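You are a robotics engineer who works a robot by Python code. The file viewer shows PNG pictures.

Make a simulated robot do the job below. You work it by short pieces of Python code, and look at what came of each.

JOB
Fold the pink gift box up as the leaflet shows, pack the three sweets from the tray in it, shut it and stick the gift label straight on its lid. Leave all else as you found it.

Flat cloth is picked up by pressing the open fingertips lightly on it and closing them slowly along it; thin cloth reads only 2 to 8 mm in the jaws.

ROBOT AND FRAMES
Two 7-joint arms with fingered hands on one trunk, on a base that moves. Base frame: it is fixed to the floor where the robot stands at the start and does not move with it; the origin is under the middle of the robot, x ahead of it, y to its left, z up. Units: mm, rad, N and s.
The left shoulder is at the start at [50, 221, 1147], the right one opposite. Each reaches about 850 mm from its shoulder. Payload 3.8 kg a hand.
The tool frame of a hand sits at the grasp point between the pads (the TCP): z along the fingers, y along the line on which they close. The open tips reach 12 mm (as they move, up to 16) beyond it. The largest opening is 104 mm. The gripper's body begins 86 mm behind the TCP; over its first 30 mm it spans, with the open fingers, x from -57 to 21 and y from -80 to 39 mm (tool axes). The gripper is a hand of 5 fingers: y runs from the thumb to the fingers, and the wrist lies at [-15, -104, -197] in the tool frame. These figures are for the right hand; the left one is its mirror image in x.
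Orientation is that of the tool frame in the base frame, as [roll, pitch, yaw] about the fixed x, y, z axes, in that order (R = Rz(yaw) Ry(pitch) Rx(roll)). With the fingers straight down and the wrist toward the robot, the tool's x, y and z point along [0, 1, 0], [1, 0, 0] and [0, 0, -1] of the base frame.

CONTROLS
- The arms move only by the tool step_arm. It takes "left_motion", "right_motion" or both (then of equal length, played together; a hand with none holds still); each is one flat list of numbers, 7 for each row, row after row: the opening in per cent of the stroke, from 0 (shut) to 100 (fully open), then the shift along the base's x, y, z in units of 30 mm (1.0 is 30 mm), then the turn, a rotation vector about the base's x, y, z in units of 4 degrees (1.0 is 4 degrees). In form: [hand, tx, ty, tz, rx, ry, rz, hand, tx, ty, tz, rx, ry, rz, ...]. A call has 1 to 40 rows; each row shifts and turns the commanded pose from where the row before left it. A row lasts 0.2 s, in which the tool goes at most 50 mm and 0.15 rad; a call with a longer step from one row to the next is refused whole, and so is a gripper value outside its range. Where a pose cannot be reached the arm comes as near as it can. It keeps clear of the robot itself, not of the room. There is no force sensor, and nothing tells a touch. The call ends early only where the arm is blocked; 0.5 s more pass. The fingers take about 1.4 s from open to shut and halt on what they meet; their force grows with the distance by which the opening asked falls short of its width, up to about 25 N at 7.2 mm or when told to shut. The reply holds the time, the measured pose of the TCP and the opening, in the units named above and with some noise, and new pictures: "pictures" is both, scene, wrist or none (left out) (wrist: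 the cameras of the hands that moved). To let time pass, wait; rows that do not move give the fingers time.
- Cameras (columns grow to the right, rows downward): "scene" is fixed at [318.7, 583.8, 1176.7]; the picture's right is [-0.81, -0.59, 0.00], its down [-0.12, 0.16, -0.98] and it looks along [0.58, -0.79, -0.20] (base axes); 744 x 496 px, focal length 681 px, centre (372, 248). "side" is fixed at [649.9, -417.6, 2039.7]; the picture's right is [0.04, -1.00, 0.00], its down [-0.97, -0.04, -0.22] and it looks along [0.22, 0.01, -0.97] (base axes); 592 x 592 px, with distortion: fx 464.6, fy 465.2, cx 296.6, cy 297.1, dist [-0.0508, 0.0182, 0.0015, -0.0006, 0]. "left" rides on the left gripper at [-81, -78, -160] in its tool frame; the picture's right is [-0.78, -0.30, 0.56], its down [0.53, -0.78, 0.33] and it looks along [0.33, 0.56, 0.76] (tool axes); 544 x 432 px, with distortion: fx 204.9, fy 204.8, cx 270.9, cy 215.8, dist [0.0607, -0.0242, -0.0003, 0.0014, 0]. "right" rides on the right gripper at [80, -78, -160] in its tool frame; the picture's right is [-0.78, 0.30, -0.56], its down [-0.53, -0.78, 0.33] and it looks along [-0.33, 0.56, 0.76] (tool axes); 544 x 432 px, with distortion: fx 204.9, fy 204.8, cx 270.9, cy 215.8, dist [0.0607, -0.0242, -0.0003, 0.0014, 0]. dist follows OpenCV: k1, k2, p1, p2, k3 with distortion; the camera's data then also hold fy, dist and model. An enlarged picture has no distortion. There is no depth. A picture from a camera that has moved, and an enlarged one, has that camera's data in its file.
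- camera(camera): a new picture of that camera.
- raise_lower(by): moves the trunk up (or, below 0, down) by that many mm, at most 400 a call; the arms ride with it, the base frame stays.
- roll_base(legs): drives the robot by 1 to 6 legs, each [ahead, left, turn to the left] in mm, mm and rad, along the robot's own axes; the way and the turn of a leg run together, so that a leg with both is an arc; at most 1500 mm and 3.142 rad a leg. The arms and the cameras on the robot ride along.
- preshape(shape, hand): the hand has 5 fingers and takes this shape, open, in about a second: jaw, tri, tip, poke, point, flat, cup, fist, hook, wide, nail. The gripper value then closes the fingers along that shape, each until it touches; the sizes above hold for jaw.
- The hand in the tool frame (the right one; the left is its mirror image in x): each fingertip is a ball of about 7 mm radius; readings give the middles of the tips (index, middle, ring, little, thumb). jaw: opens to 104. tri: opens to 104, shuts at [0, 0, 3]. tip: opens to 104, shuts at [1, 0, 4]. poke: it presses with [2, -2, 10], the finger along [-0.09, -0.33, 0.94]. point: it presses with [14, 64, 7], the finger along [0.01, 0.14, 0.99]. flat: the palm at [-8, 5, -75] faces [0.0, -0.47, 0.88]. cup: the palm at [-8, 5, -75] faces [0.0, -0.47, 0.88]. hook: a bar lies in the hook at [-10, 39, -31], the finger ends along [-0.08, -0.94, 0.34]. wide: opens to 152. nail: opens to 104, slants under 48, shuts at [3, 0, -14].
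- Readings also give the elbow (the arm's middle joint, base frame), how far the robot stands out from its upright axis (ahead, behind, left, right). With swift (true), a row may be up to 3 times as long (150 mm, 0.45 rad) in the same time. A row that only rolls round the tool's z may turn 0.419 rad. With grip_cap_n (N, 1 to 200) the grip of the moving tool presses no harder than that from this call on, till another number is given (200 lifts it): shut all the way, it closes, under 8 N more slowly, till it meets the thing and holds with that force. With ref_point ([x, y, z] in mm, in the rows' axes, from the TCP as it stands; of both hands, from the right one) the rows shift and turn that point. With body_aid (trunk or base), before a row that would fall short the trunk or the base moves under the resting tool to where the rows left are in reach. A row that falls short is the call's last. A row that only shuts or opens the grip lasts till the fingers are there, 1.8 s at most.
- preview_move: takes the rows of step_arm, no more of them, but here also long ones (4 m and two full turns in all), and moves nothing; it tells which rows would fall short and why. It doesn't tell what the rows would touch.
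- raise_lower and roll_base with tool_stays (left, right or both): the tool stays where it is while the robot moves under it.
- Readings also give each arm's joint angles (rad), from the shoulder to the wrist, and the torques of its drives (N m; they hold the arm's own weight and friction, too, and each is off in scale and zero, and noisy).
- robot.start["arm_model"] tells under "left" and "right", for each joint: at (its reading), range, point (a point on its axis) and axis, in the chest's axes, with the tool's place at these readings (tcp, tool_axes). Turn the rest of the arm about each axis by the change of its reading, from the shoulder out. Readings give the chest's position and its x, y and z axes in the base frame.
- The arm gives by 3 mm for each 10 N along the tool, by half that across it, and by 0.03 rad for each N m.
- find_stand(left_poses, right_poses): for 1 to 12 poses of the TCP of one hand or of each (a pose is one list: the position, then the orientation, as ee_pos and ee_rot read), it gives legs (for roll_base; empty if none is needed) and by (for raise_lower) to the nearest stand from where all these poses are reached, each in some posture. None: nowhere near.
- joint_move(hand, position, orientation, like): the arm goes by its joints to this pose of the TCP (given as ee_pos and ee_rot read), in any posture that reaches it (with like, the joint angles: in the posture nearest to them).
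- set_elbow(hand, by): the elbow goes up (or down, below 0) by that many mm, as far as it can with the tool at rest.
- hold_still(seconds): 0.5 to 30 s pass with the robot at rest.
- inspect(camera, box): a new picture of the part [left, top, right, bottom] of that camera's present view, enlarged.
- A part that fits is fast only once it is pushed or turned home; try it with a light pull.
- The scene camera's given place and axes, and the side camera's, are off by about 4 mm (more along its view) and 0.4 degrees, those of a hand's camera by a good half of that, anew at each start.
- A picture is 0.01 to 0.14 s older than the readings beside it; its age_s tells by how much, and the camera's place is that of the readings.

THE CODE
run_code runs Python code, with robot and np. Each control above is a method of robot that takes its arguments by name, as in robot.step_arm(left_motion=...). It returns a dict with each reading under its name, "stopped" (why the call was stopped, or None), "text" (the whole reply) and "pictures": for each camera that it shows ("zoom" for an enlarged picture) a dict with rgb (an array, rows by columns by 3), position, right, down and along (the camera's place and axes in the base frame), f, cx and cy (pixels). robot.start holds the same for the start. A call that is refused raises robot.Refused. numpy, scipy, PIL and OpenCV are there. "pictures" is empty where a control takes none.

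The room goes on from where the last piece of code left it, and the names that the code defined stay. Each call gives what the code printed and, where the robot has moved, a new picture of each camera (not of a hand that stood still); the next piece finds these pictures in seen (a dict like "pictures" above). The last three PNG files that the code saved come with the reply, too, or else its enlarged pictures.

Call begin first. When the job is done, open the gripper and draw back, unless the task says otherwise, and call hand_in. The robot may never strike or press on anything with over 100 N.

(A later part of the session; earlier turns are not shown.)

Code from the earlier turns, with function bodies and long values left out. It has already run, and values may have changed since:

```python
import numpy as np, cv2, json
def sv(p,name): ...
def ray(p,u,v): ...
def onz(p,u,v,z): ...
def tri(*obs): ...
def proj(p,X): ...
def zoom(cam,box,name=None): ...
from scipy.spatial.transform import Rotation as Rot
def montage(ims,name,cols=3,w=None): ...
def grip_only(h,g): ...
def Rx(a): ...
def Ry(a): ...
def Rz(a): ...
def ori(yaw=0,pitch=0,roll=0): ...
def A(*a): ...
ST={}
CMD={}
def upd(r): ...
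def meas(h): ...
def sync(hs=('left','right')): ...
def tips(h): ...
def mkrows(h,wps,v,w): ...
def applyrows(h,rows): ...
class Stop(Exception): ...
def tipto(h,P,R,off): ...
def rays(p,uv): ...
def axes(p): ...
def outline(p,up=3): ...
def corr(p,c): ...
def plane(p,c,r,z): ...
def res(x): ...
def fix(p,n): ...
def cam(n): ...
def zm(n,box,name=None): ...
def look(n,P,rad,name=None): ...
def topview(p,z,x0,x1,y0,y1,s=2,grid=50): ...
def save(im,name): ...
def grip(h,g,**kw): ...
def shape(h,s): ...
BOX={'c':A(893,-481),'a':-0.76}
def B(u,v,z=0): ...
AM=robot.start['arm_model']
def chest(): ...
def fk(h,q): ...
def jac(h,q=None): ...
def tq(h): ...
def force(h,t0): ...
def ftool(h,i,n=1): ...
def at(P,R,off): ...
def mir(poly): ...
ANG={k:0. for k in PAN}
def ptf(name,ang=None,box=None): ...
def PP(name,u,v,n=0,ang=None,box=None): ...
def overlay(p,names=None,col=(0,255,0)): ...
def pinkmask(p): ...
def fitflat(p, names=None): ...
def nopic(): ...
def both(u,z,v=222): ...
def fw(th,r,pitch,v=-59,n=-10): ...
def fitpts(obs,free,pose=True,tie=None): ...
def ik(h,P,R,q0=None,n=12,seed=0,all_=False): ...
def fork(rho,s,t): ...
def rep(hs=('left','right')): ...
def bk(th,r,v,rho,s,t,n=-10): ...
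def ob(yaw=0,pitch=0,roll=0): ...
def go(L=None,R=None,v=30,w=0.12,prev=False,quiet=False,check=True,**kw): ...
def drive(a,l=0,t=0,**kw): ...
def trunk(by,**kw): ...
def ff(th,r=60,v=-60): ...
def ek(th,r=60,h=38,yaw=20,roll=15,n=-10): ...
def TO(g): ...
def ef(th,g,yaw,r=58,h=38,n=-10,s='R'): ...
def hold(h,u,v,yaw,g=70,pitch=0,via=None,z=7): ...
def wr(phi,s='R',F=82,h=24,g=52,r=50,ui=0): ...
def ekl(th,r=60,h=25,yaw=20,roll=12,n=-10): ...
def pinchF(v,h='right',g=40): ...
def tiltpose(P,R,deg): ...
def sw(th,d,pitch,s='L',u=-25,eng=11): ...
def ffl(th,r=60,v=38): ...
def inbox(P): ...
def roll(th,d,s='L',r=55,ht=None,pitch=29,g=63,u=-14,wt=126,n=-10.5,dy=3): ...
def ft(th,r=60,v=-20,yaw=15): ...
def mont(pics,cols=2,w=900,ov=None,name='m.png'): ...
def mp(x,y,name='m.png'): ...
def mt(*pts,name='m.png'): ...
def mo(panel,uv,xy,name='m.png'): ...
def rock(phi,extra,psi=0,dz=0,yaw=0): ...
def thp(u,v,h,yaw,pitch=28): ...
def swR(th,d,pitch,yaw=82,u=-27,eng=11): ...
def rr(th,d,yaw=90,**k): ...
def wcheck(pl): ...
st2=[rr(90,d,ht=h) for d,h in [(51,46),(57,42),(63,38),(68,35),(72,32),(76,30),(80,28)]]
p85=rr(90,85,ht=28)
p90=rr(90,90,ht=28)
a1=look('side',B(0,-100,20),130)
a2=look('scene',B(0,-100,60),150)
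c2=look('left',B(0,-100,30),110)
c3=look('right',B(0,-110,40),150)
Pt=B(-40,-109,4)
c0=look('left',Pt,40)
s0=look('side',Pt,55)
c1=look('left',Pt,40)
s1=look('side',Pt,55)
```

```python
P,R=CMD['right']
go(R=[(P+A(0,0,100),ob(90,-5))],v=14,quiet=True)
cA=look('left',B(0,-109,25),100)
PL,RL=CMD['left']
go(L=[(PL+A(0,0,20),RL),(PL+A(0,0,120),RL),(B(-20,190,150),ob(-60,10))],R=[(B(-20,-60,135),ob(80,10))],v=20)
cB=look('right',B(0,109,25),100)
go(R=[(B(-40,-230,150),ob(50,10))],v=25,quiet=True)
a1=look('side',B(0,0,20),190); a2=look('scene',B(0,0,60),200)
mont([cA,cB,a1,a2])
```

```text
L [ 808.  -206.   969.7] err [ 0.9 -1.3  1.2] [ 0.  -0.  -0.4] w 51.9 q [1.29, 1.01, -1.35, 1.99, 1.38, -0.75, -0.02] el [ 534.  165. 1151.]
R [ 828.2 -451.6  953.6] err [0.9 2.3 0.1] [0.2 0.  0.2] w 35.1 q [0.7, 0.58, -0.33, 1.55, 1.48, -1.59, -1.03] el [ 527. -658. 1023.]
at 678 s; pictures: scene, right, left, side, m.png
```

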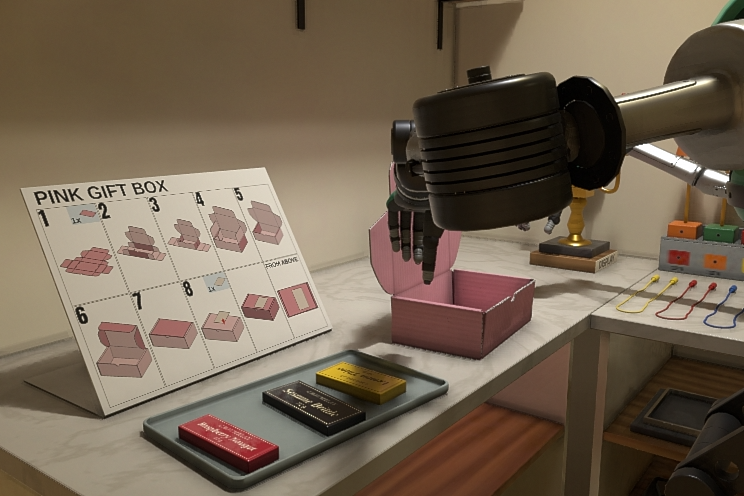

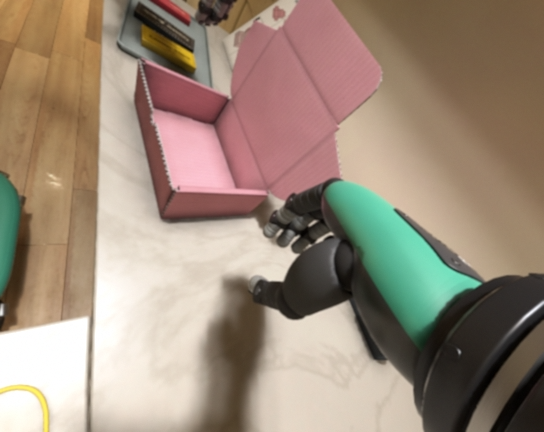

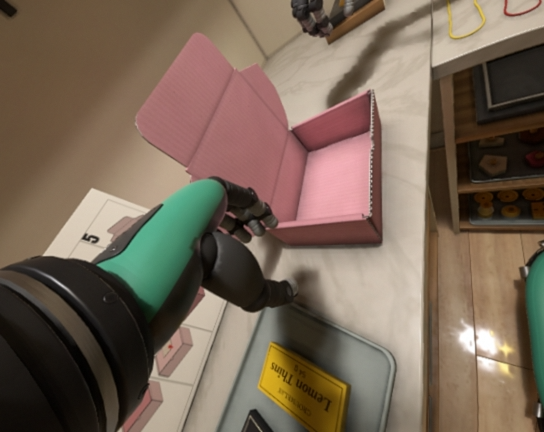

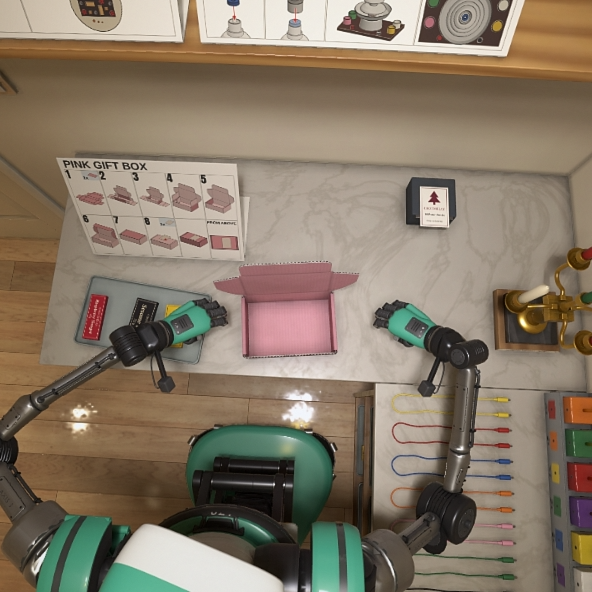

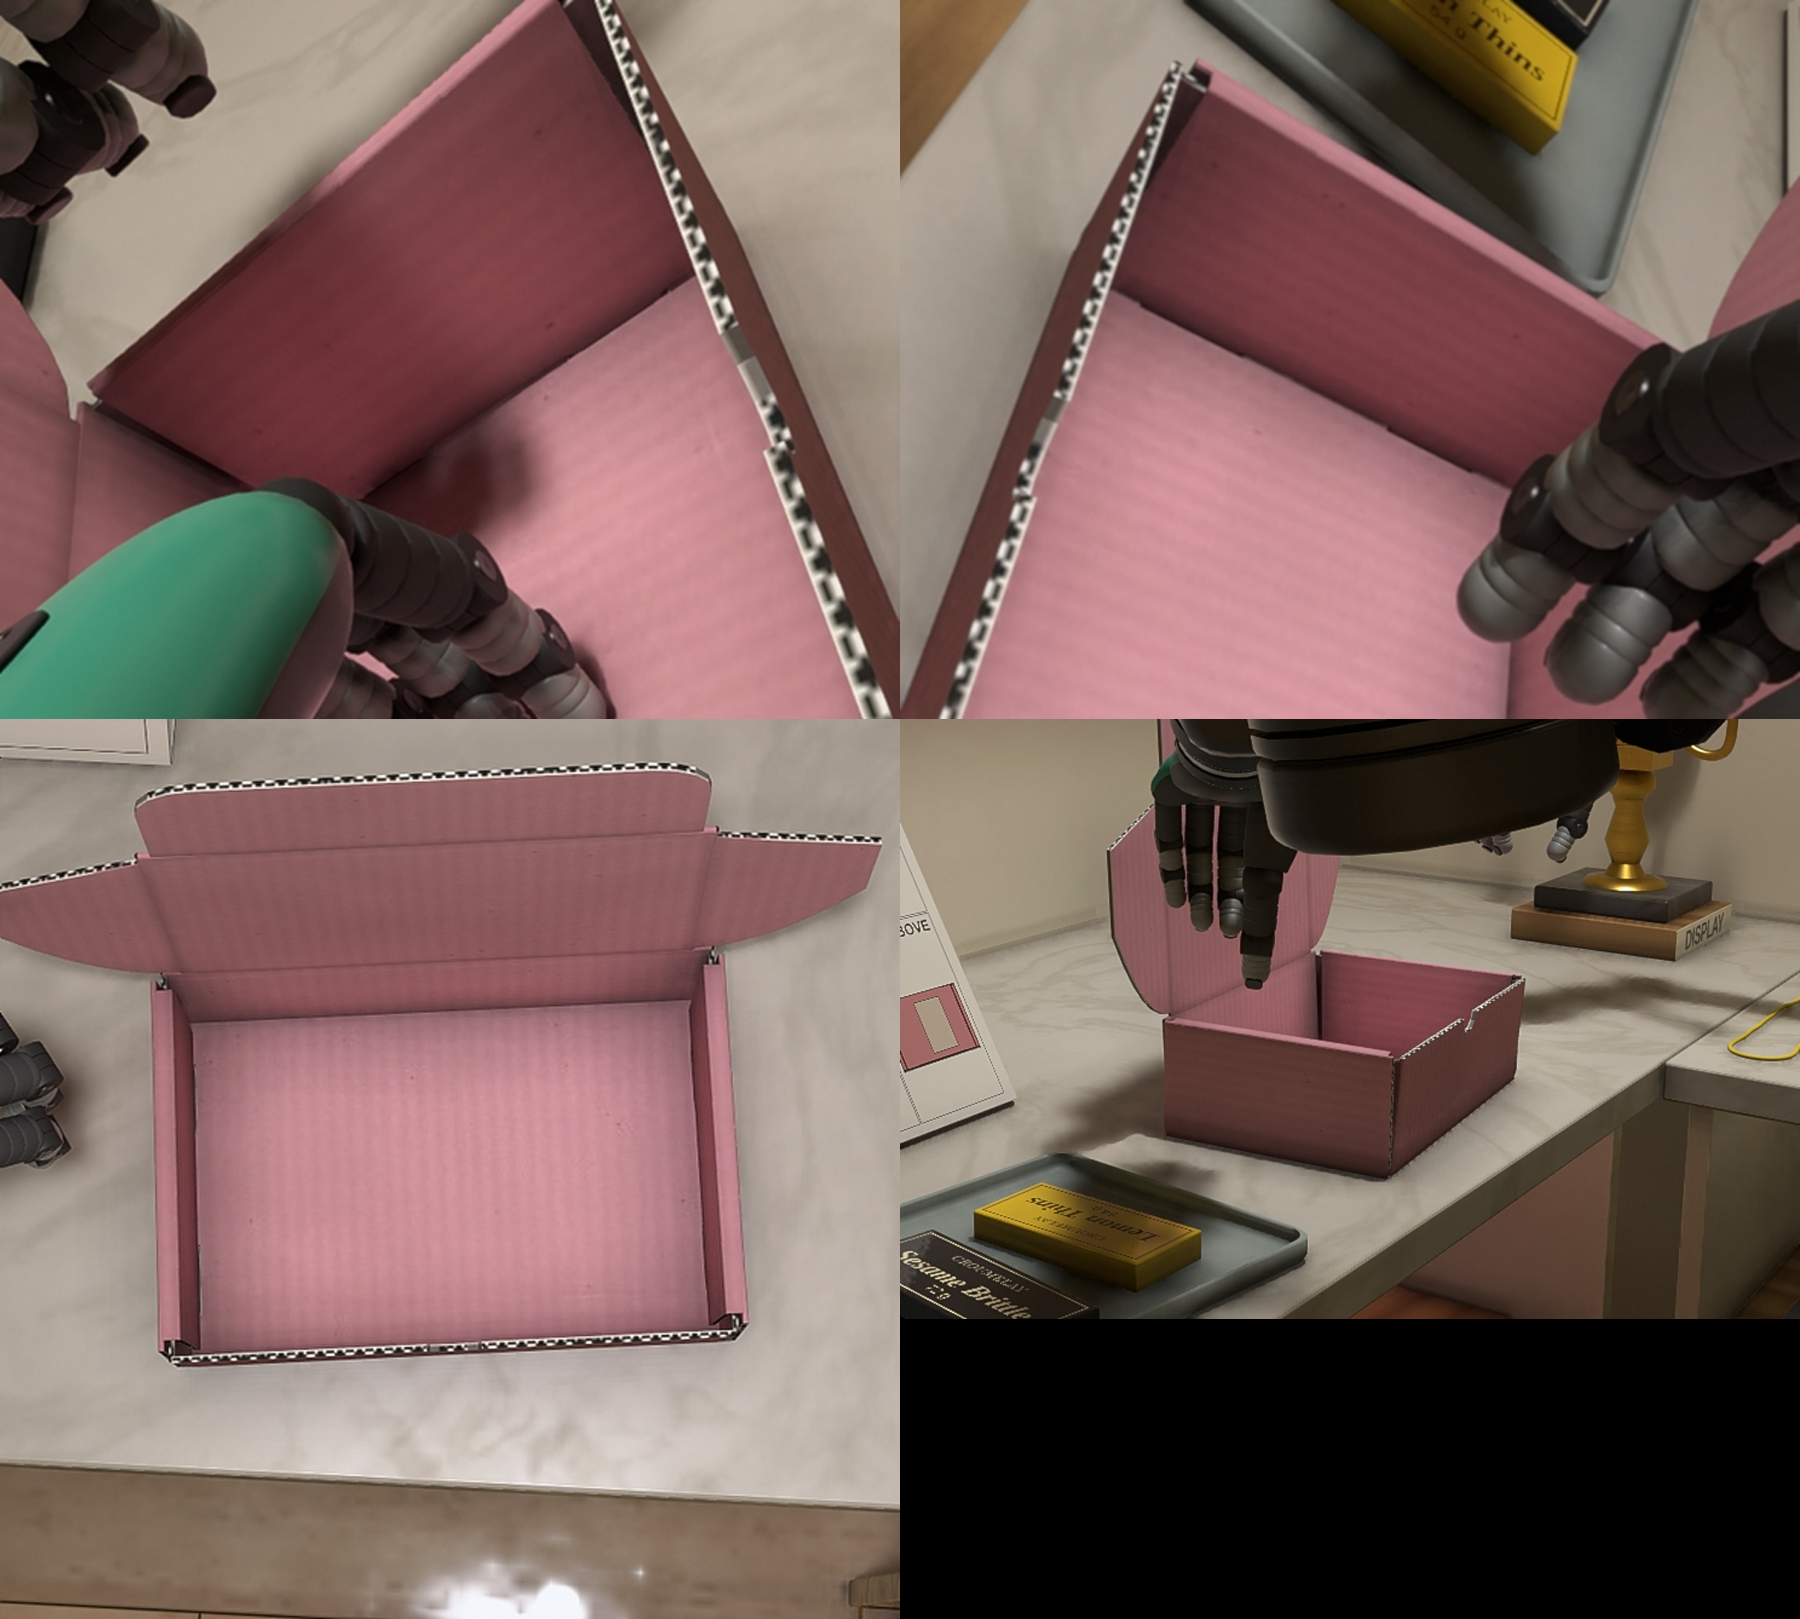

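```python
l1=zm('scene',[70,270,240,410]); l2=zm('scene',[190,180,340,350])
l3=zm('side',[130,160,250,265])
mont([l1,l2,l3],cols=2)
```

```text
at 678 s; pictures: m.png
```

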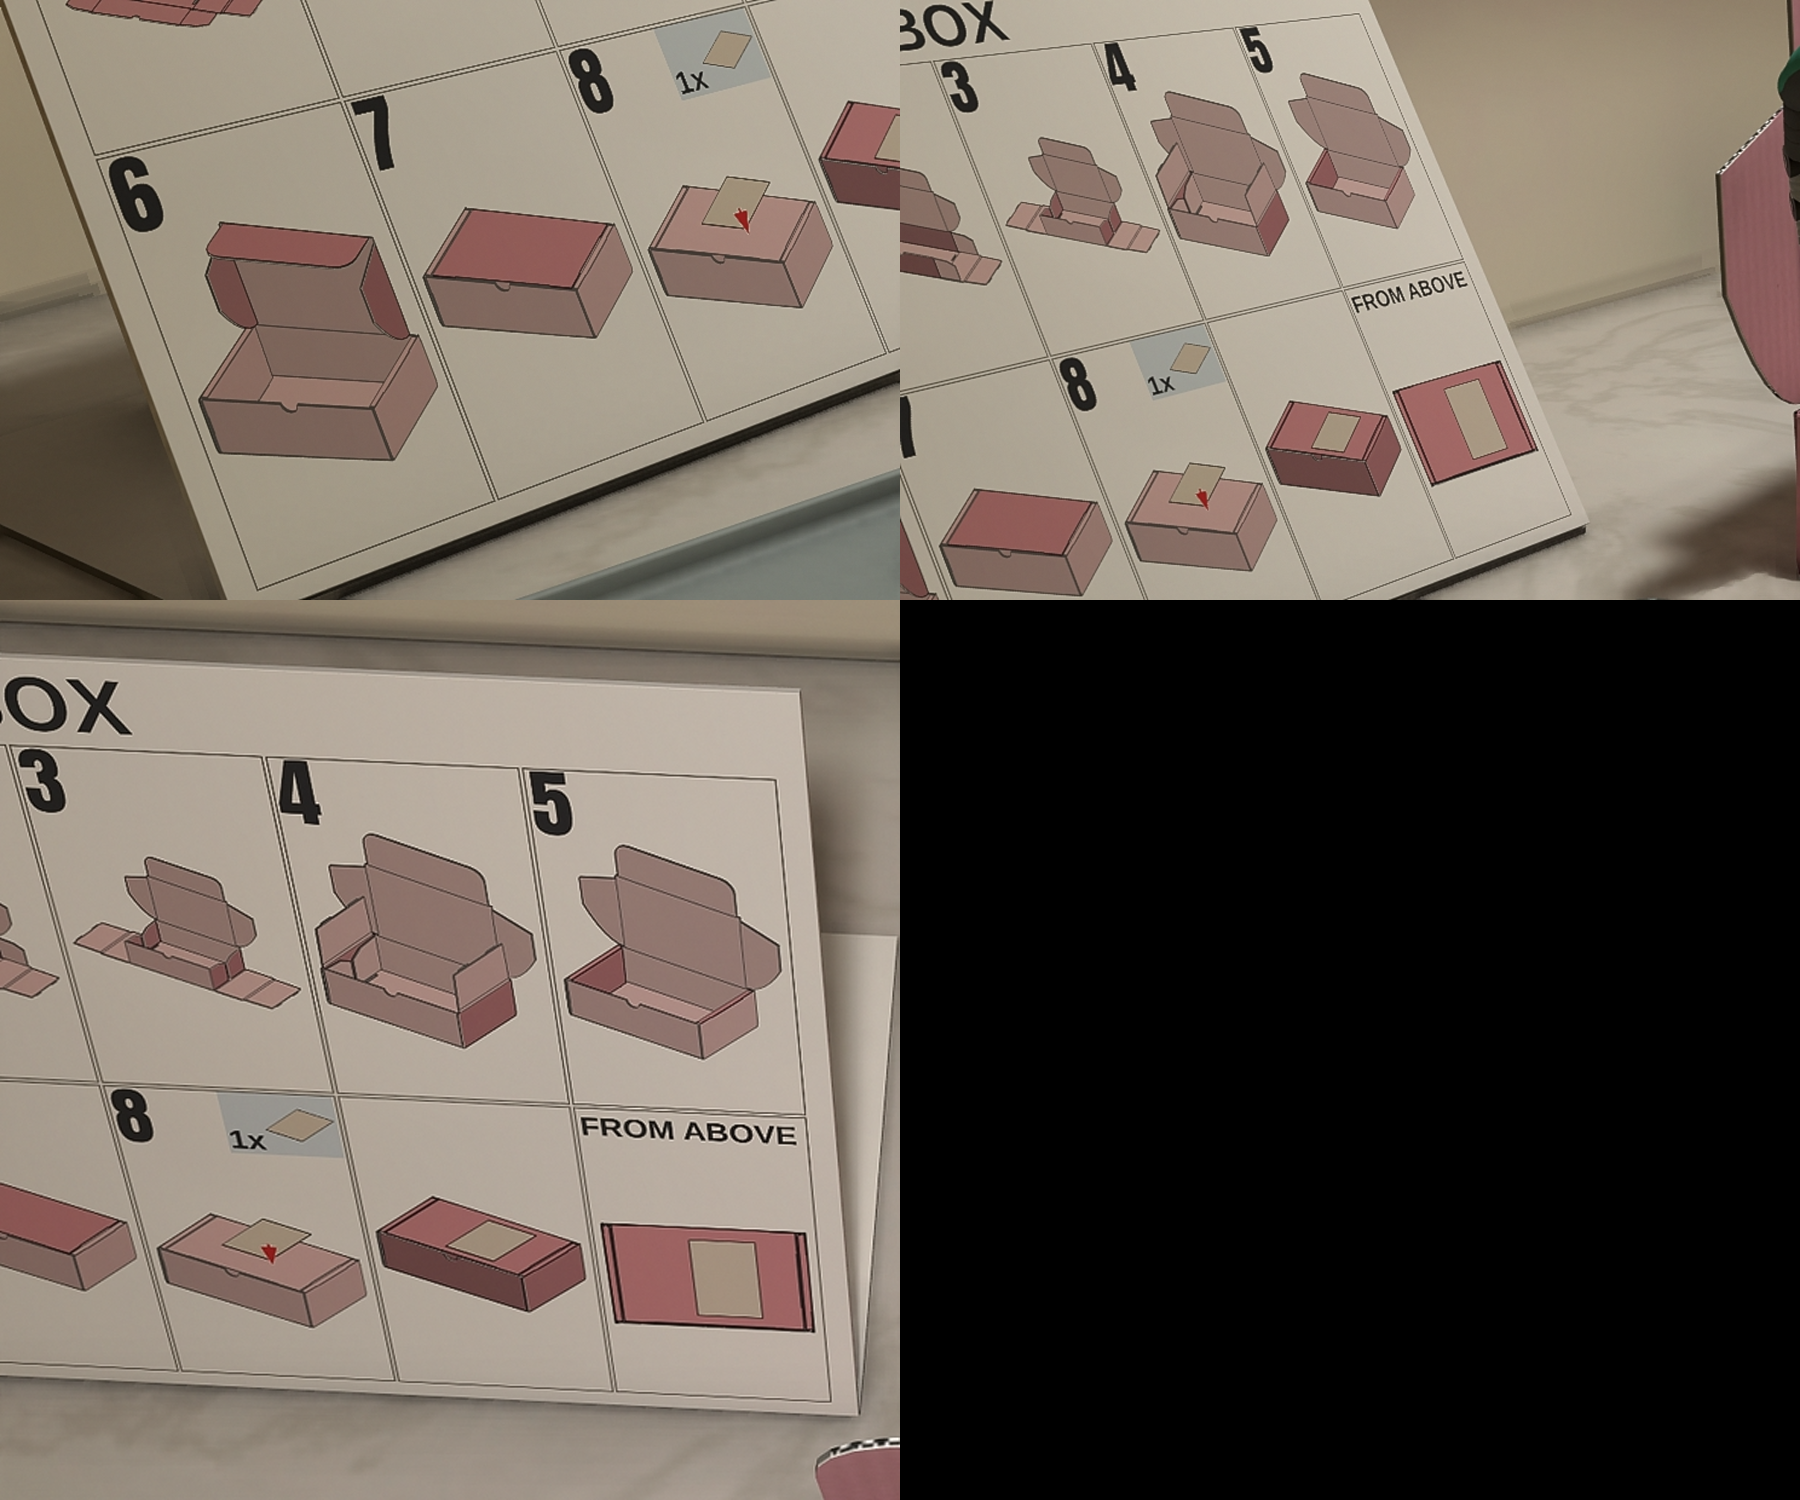

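```python
go(L=[(A(760,-170,985),ori(-60,5),100)],v=25)
t1=look('side',A(855,10,835),190); t2=look('scene',A(855,10,835),130); t3=cam('left')
mont([t1,t2,t3],cols=2)
```

```text
L [ 760.5 -170.8  986.2] err [ 0.5 -0.8  1.2] [-0.2 -0.2 -0.1] w 98.4 q [1.31, 1.16, -1.31, 2.13, 1.51, -0.86, -0.13] el [ 496.  191. 1168.]
at 679 s; pictures: scene, left, side, m.png
```

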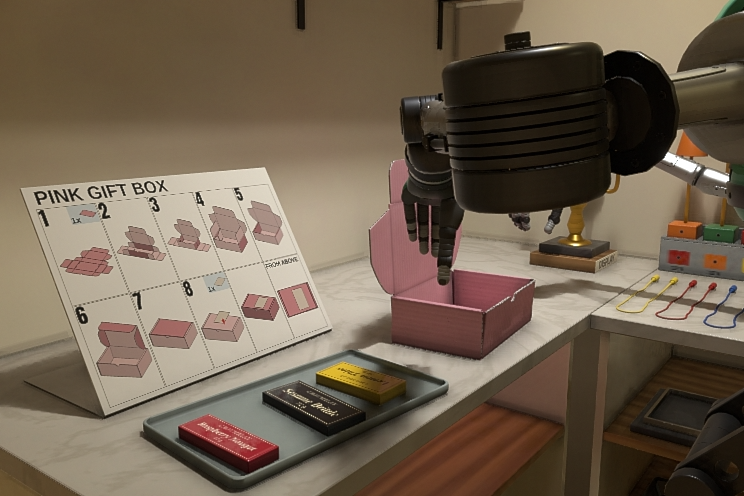

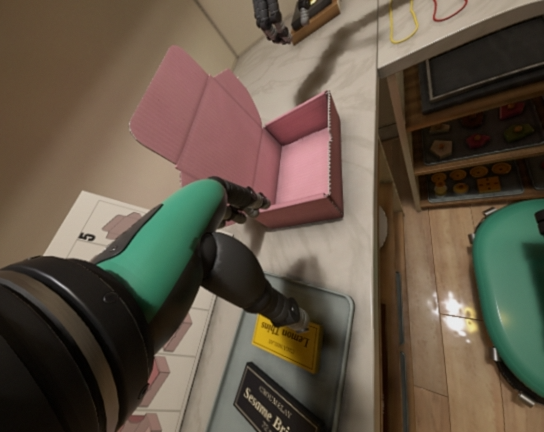

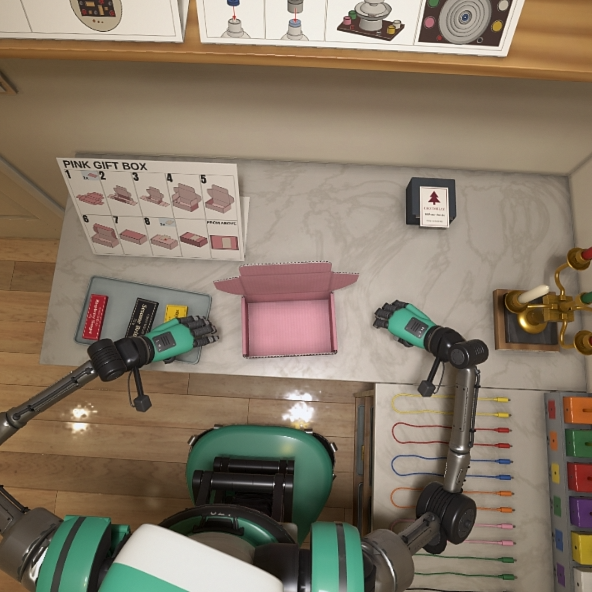

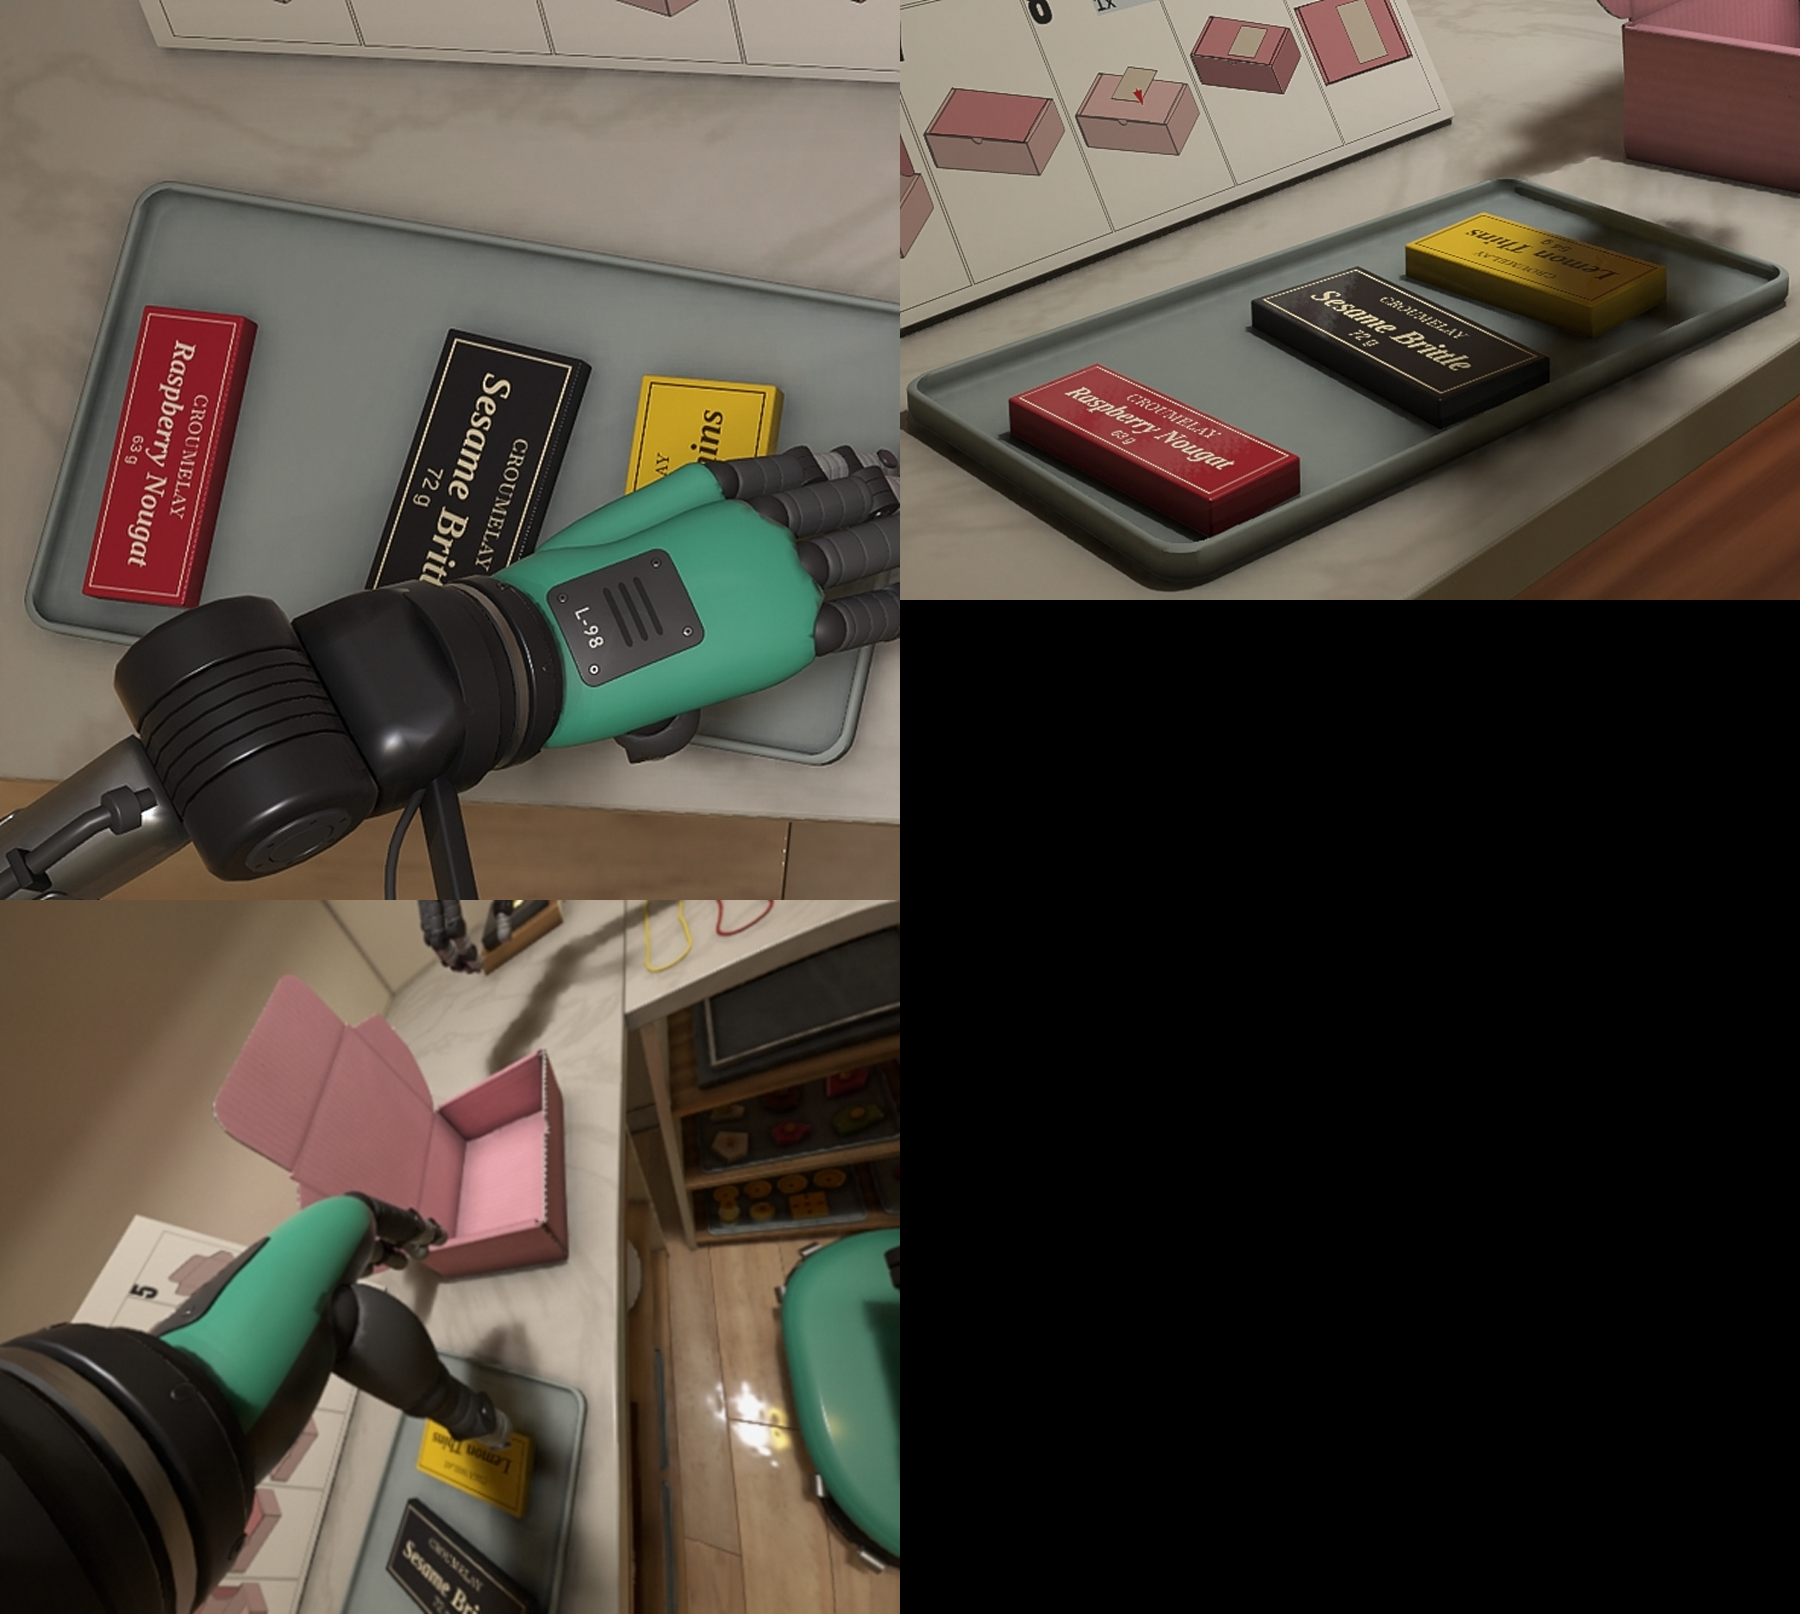

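```python
print('rasp',[mt(a,b_) for a,b_ in [((146,306),(1009,398)),((244,317),(1097,364)),((185,606),(1301,459)),((82,595),(1210,504))]])
print('ses',[mt(a,b_) for a,b_ in [((450,329),(1251,301)),((584,361),(1355,267))]])
print('lem',[mt(a,b_) for a,b_ in [((642,376),(1406,244)),((776,386),(1482,213))]])
def mz(x,y,z): p,u,v=mp(x,y); return onz(p,u,v,z)
nopic()
```

```text
rasp [(array([910. , 143.5, 838.4]), [0.1, 0.1]), (array([907. , 102.9, 838. ]), [0.1, 0.1]), (array([787.8, 111.3, 837.3]), [0.3, 0.3]), (array([790.7, 153.2, 837.3]), [0.3, 0.3])]
ses [(array([905.6,  18.8, 836.1]), [0.1, 0.1]), (array([894.9, -36.9, 835.7]), [0.6, 0.6])]
lem [(array([888. , -63.1, 840.2]), [0.2, 0.2]), (array([ 886.4, -117.4,  839. ]), [0.0, 0.0])]
at 679 s; pictures: a.png
```

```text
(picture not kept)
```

```python
def rect(pts):
    pts=np.array(pts); c=pts.mean(0); L=(pts[0]-pts[3]+pts[1]-pts[2])/2; W=(pts[0]-pts[1]+pts[3]-pts[2])/2
    return dict(c=c,L=np.linalg.norm(L),W=np.linalg.norm(W),a=np.degrees(np.arctan2(L[1],L[0])),aw=np.degrees(np.arctan2(W[1],W[0]))-90)
SW={}
SW['r']=rect([mz(*p,837.8) for p in [(1009,398),(1097,364),(1301,459),(1210,504)]])
SW['s']=rect([mz(*p,836) for p in [(1251,301),(1355,267),(1549,357),(1441,401)]])
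SW['l']=rect([mz(*p,839.6) for p in [(1406,244),(1482,213),(1667,268),(1593,306)]])
for k,v in SW.items(): print(k,v)
# bottom corners
for (top,bot,z) in [((1009,398),(1010,431),837.8),((1251,301),(1252,326),836),((1593,306),(1592,336),839.6),((1441,401),(1440,428),836)]:
    T=mz(*top,z); p,u,v=mp(*bot); o,d=ray(p,u,v); t=np.linalg.norm((T-o)[:2])/np.linalg.norm(d[:2]); print(T,(o+d*t)[2])
print('tray',[mz(*p,832) for p in [(165,181),(26,605),(835,764)]],[mz(*p,832) for p in [(1505,179),(1787,272),(1180,552),(907,380)]])
print(robot.find_stand(left_poses=[[850,130,835]+list(Rot.from_matrix(ori(-94,0)).as_euler('xyz')),list(B(0,-70,20))+list(Rot.from_matrix(ob(-90,0)).as_euler('xyz'))])['text'])
nopic()
```

```text
r {'c': array([848.7, 127.8, 837.8]), 'L': np.float64(121.23805832441207), 'W': np.float64(41.140195890604126), 'a': np.float64(-4.803097947398231), 'aw': np.float64(-4.577726890191954)}
s {'c': array([836.8,   3.4, 836. ]), 'L': np.float64(129.4345045990809), 'W': np.float64(56.548687616483285), 'a': np.float64(-10.872296625220512), 'aw': np.float64(-10.412308798903524)}
l {'c': array([832.2, -87.4, 839.6]), 'L': np.float64(109.819107202492), 'W': np.float64(52.901356917459815), 'a': np.float64(-2.881121073655983), 'aw': np.float64(-3.0699974571027155)}
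[910.9 142.7 837.8] 824.1870810107998
[905.6  18.7 836. ] 824.4622676756896
[778.6 -57.8 839.6] 825.9643919091883
[778.2  43.7 836. ] 824.8109136511337
tray [array([964.8, 146.1, 832. ]), array([786.6, 177.9, 832. ]), array([ 735.8, -153.1,  832. ])] [array([ 919. , -177.1,  832. ]), array([ 739.9, -155.5,  832. ]), array([782.3, 174.7, 832. ]), array([966.5, 149. , 832. ])]
legs: [[150.0, 0.0, 0.0]]
by: 0.0
at 679 s; pictures: scene, side, a.png
```

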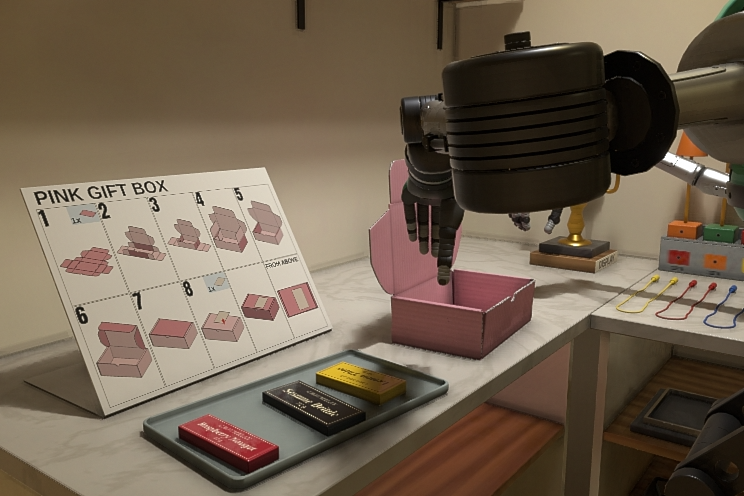

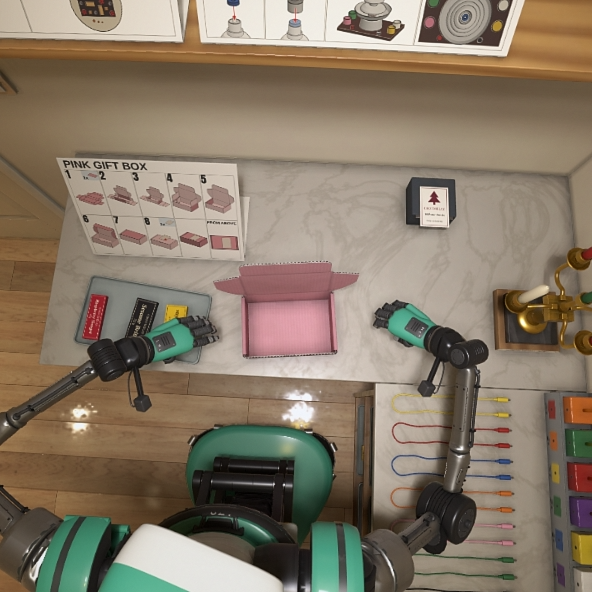

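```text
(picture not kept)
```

```python
go(L=[(A(745,-70,1000),ori(-70,0),68)],R=[(A(770,-670,1000),ori(40,10))],v=25,quiet=True)
drive(88,0,0)
rep(['left','right'])
def gp(k,dz=0,du=-2):
    s=SW[k]; R=ori(-90+s['a'],0); c=s['c']+Rz(s['a'])@A(du,0,0); return (A(c[0],c[1],838.5+dz),R)
for k in 'lsr':
    print(k,ik('left',*gp(k)),ik('left',*gp(k,110))[0])
for v in (-45,60): print(v,ik('left',B(0,v,18),ob(-90,0)),ik('left',B(0,v,130),ob(-90,0))[0])
print(np.array(AM['left']['range']).T)
print(ST['left_fingertips'])
```

```text
None [414.4, -287.4, -0.003]
L [ 831.5  -73.1 1002.4] err [0. 0. 0.] [0. 0. 0.] w 70.9 q [1.35, 1.35, -1.27, 2.04, 1.88, -1.06, -0.64] el [ 536.  210. 1186.]
R [ 855.4 -670.  1001.9] err [0. 0. 0.] [0. 0. 0.] w 35.1 q [0.03, 0.91, 0.43, 1.9, 1.48, -1.39, -0.62] el [ 463. -744. 1036.]
l (np.float64(0.0), np.float64(0.7735495792274236), array([ 1.1,  1.1, -1.4,  1.7,  1.9, -1. , -1.2])) 0.0
s (np.float64(0.0), np.float64(1.162266821302574), array([ 1.1,  1.2, -1.3,  1.5,  2. , -1.2, -1.6])) 0.0
r (np.float64(0.0), np.float64(1.5580850584340895), array([ 1.1,  1.2, -1.3,  1.2,  2.1, -1.4, -1.8])) 0.0
-45 (np.float64(0.0), np.float64(1.5070816622564336), array([ 1.3,  0.2, -1.7,  1.4,  1.5, -0.7, -0.4])) 0.0
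60 (np.float64(0.0), np.float64(1.0913237926226722), array([ 1.2,  0.5, -1.5,  1.7,  1.5, -0.8, -0.5])) 0.0
[[-1.2 -0.4 -2.6  0.  -2.9 -2.  -3. ]
 [ 3.   2.6  2.6  2.5  2.9  2.   3. ]]
[[-5.9, 41.9, 3.5], [10.7, 41.9, 4.4], [28.5, 42.7, 0.5], [43.1, 45.5, -12.7], [0.0, -43.1, 3.4]]
at 682 s; pictures: scene, right, left, side
```

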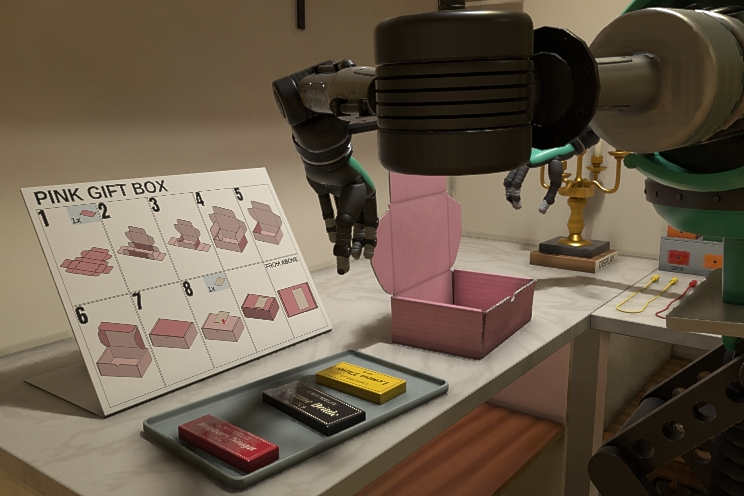

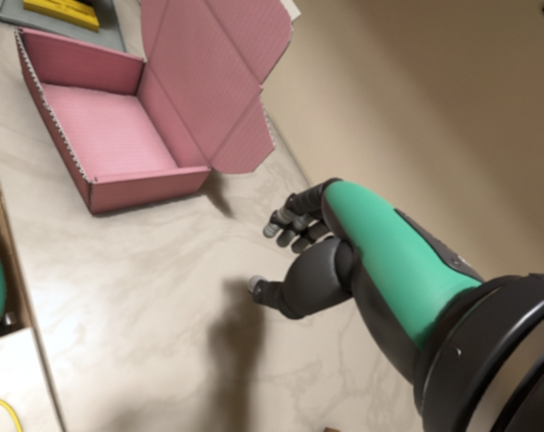

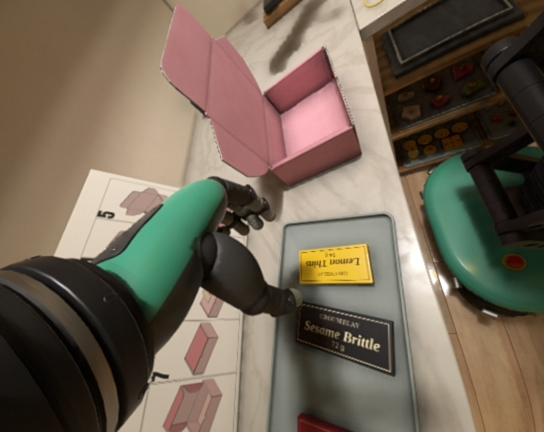

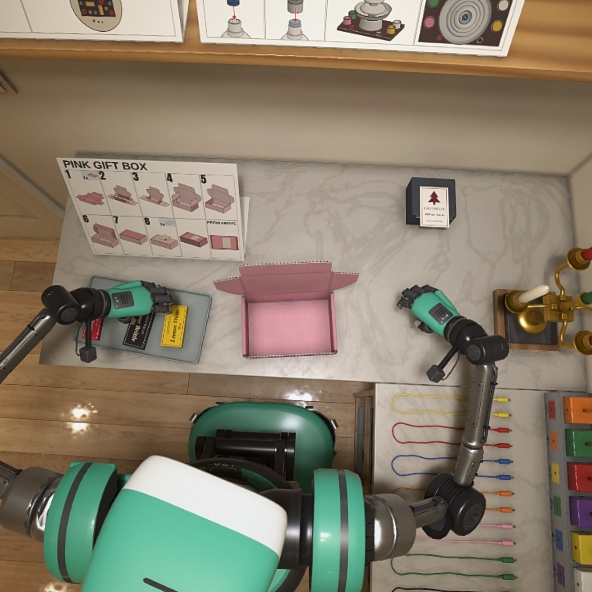

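```python
def swpoly(k):
    s=SW[k]; return np.array([s['c']+Rz(s['a'])@A(i*s['L']/2,j*s['W']/2,0) for i,j in [(1,1),(1,-1),(-1,-1),(-1,1),(1,1)]])
def ovp(p,polys,col=(0,255,0)):
    q=dict(p); im=p['rgb'].copy()
    for P in polys:
        Q=np.concatenate([np.linspace(P[i],P[i+1],6) for i in range(len(P)-1)])
        if ((Q-p['position'])@p['along']).min()<20: continue
        uv=proj(p,Q)-0.5
        if np.abs(uv).max()>5000: continue
        cv2.polylines(im,[(uv*8).astype(np.int32)],False,col,1,cv2.LINE_AA,3)
    q['rgb']=im; return q
P,R=gp('l')
go(L=[(P+A(0,0,70),R,64),(P+A(0,0,22),R),1],v=20)
c1=look('left',SW['l']['c'],110); c2=look('scene',SW['l']['c'],90)
mont([ovp(c,[swpoly(k) for k in 'lsr']) for c in (c1,c2)])
print(tips('left'))
```

```text
L [831.5 -88.6 858.5] err [ 1.3 -1.3 -2. ] [-0.3  0.1  0. ] w 67.1 q [1.13, 1.13, -1.38, 1.76, 1.93, -1.03, -1.22] el [ 581.  184. 1138.]
[[ 823.2 -128.9  853.9]
 [ 840.9 -129.   854.6]
 [ 857.3 -131.4  858.4]
 [ 871.8 -133.4  870.2]
 [ 833.1  -47.7  855.2]]
at 684 s; pictures: scene, left, side, m.png
```

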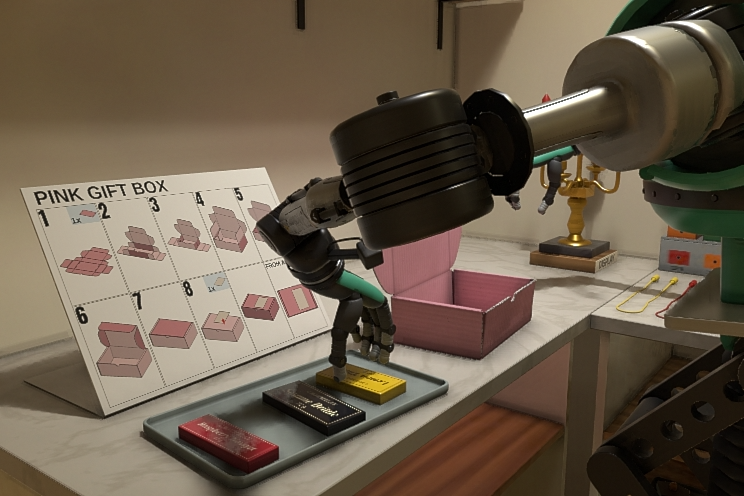

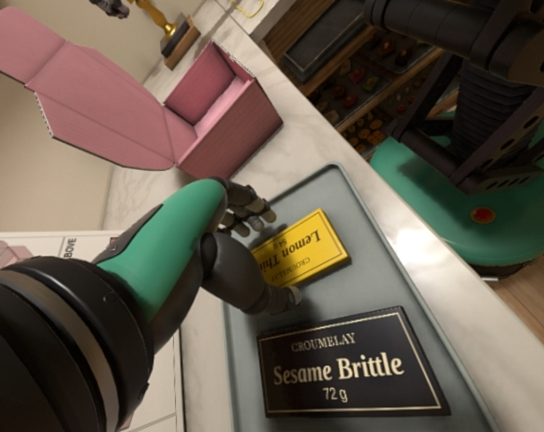

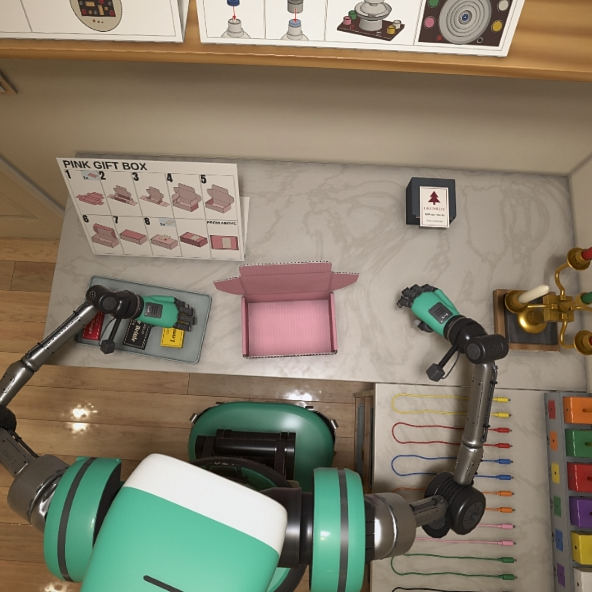

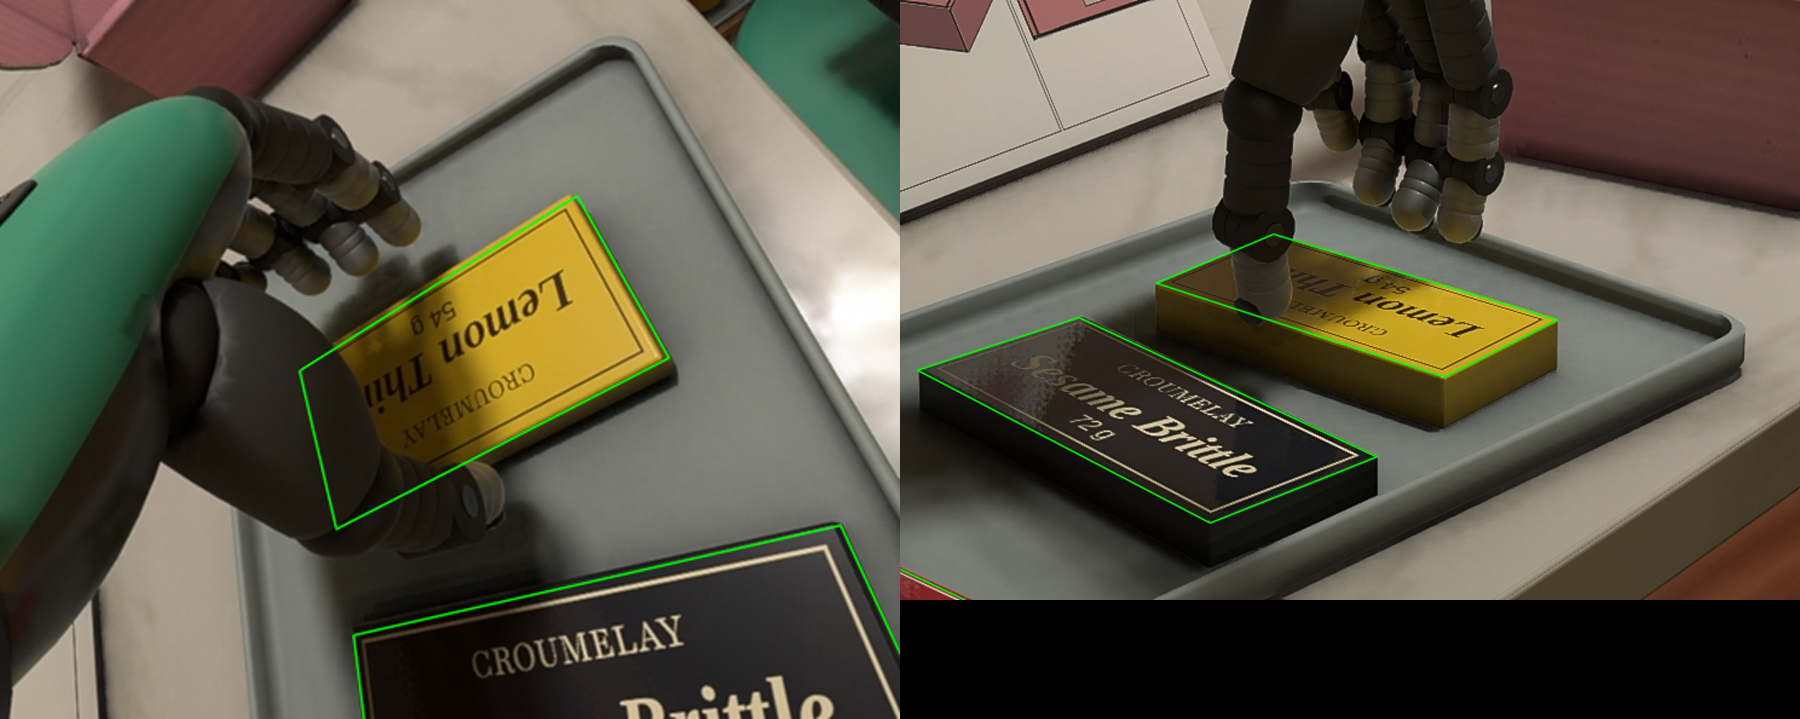

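```python
t0=tq('left')
go(L=[(P+A(0,1,1),R),1],v=6); print(force('left',t0))
print(grip('left',0,grip_cap_n=10)); go(L=[2],quiet=True); print(ST['left_gripper_width'],ST['left_fingertips'])
go(L=[(P+A(0,1,25),R)],v=6,quiet=True)
go(L=[(P+A(0,1,115),R)],v=15)
c1=look('left',meas('left')[0],110); c2=look('scene',meas('left')[0],110); c3=look('side',meas('left')[0],110)
mont([c1,c2,c3],cols=3,w=620)
```

```text
L [832.  -86.9 836.9] err [ 1.8 -0.6 -2.6] [-0.3  0.1  0. ] w 67.1 q [1.1, 1.11, -1.39, 1.73, 1.92, -1.0, -1.25] el [ 584.  180. 1131.]
[-1.   1.3  1.6]
48.6
48.0 [[-5.8, 30.8, 4.0], [10.6, 31.0, 4.4], [28.1, 30.6, 1.3], [42.6, 26.9, -11.8], [-1.1, -33.7, 2.8]]
L [832.1 -85.5 952.1] err [ 1.9  0.8 -1.4] [-0.1  0.1  0.1] w 47.4 q [1.27, 1.2, -1.3, 1.87, 1.98, -1.18, -1.09] el [ 576.  195. 1168.]
at 691 s; pictures: scene, left, side, m.png
```

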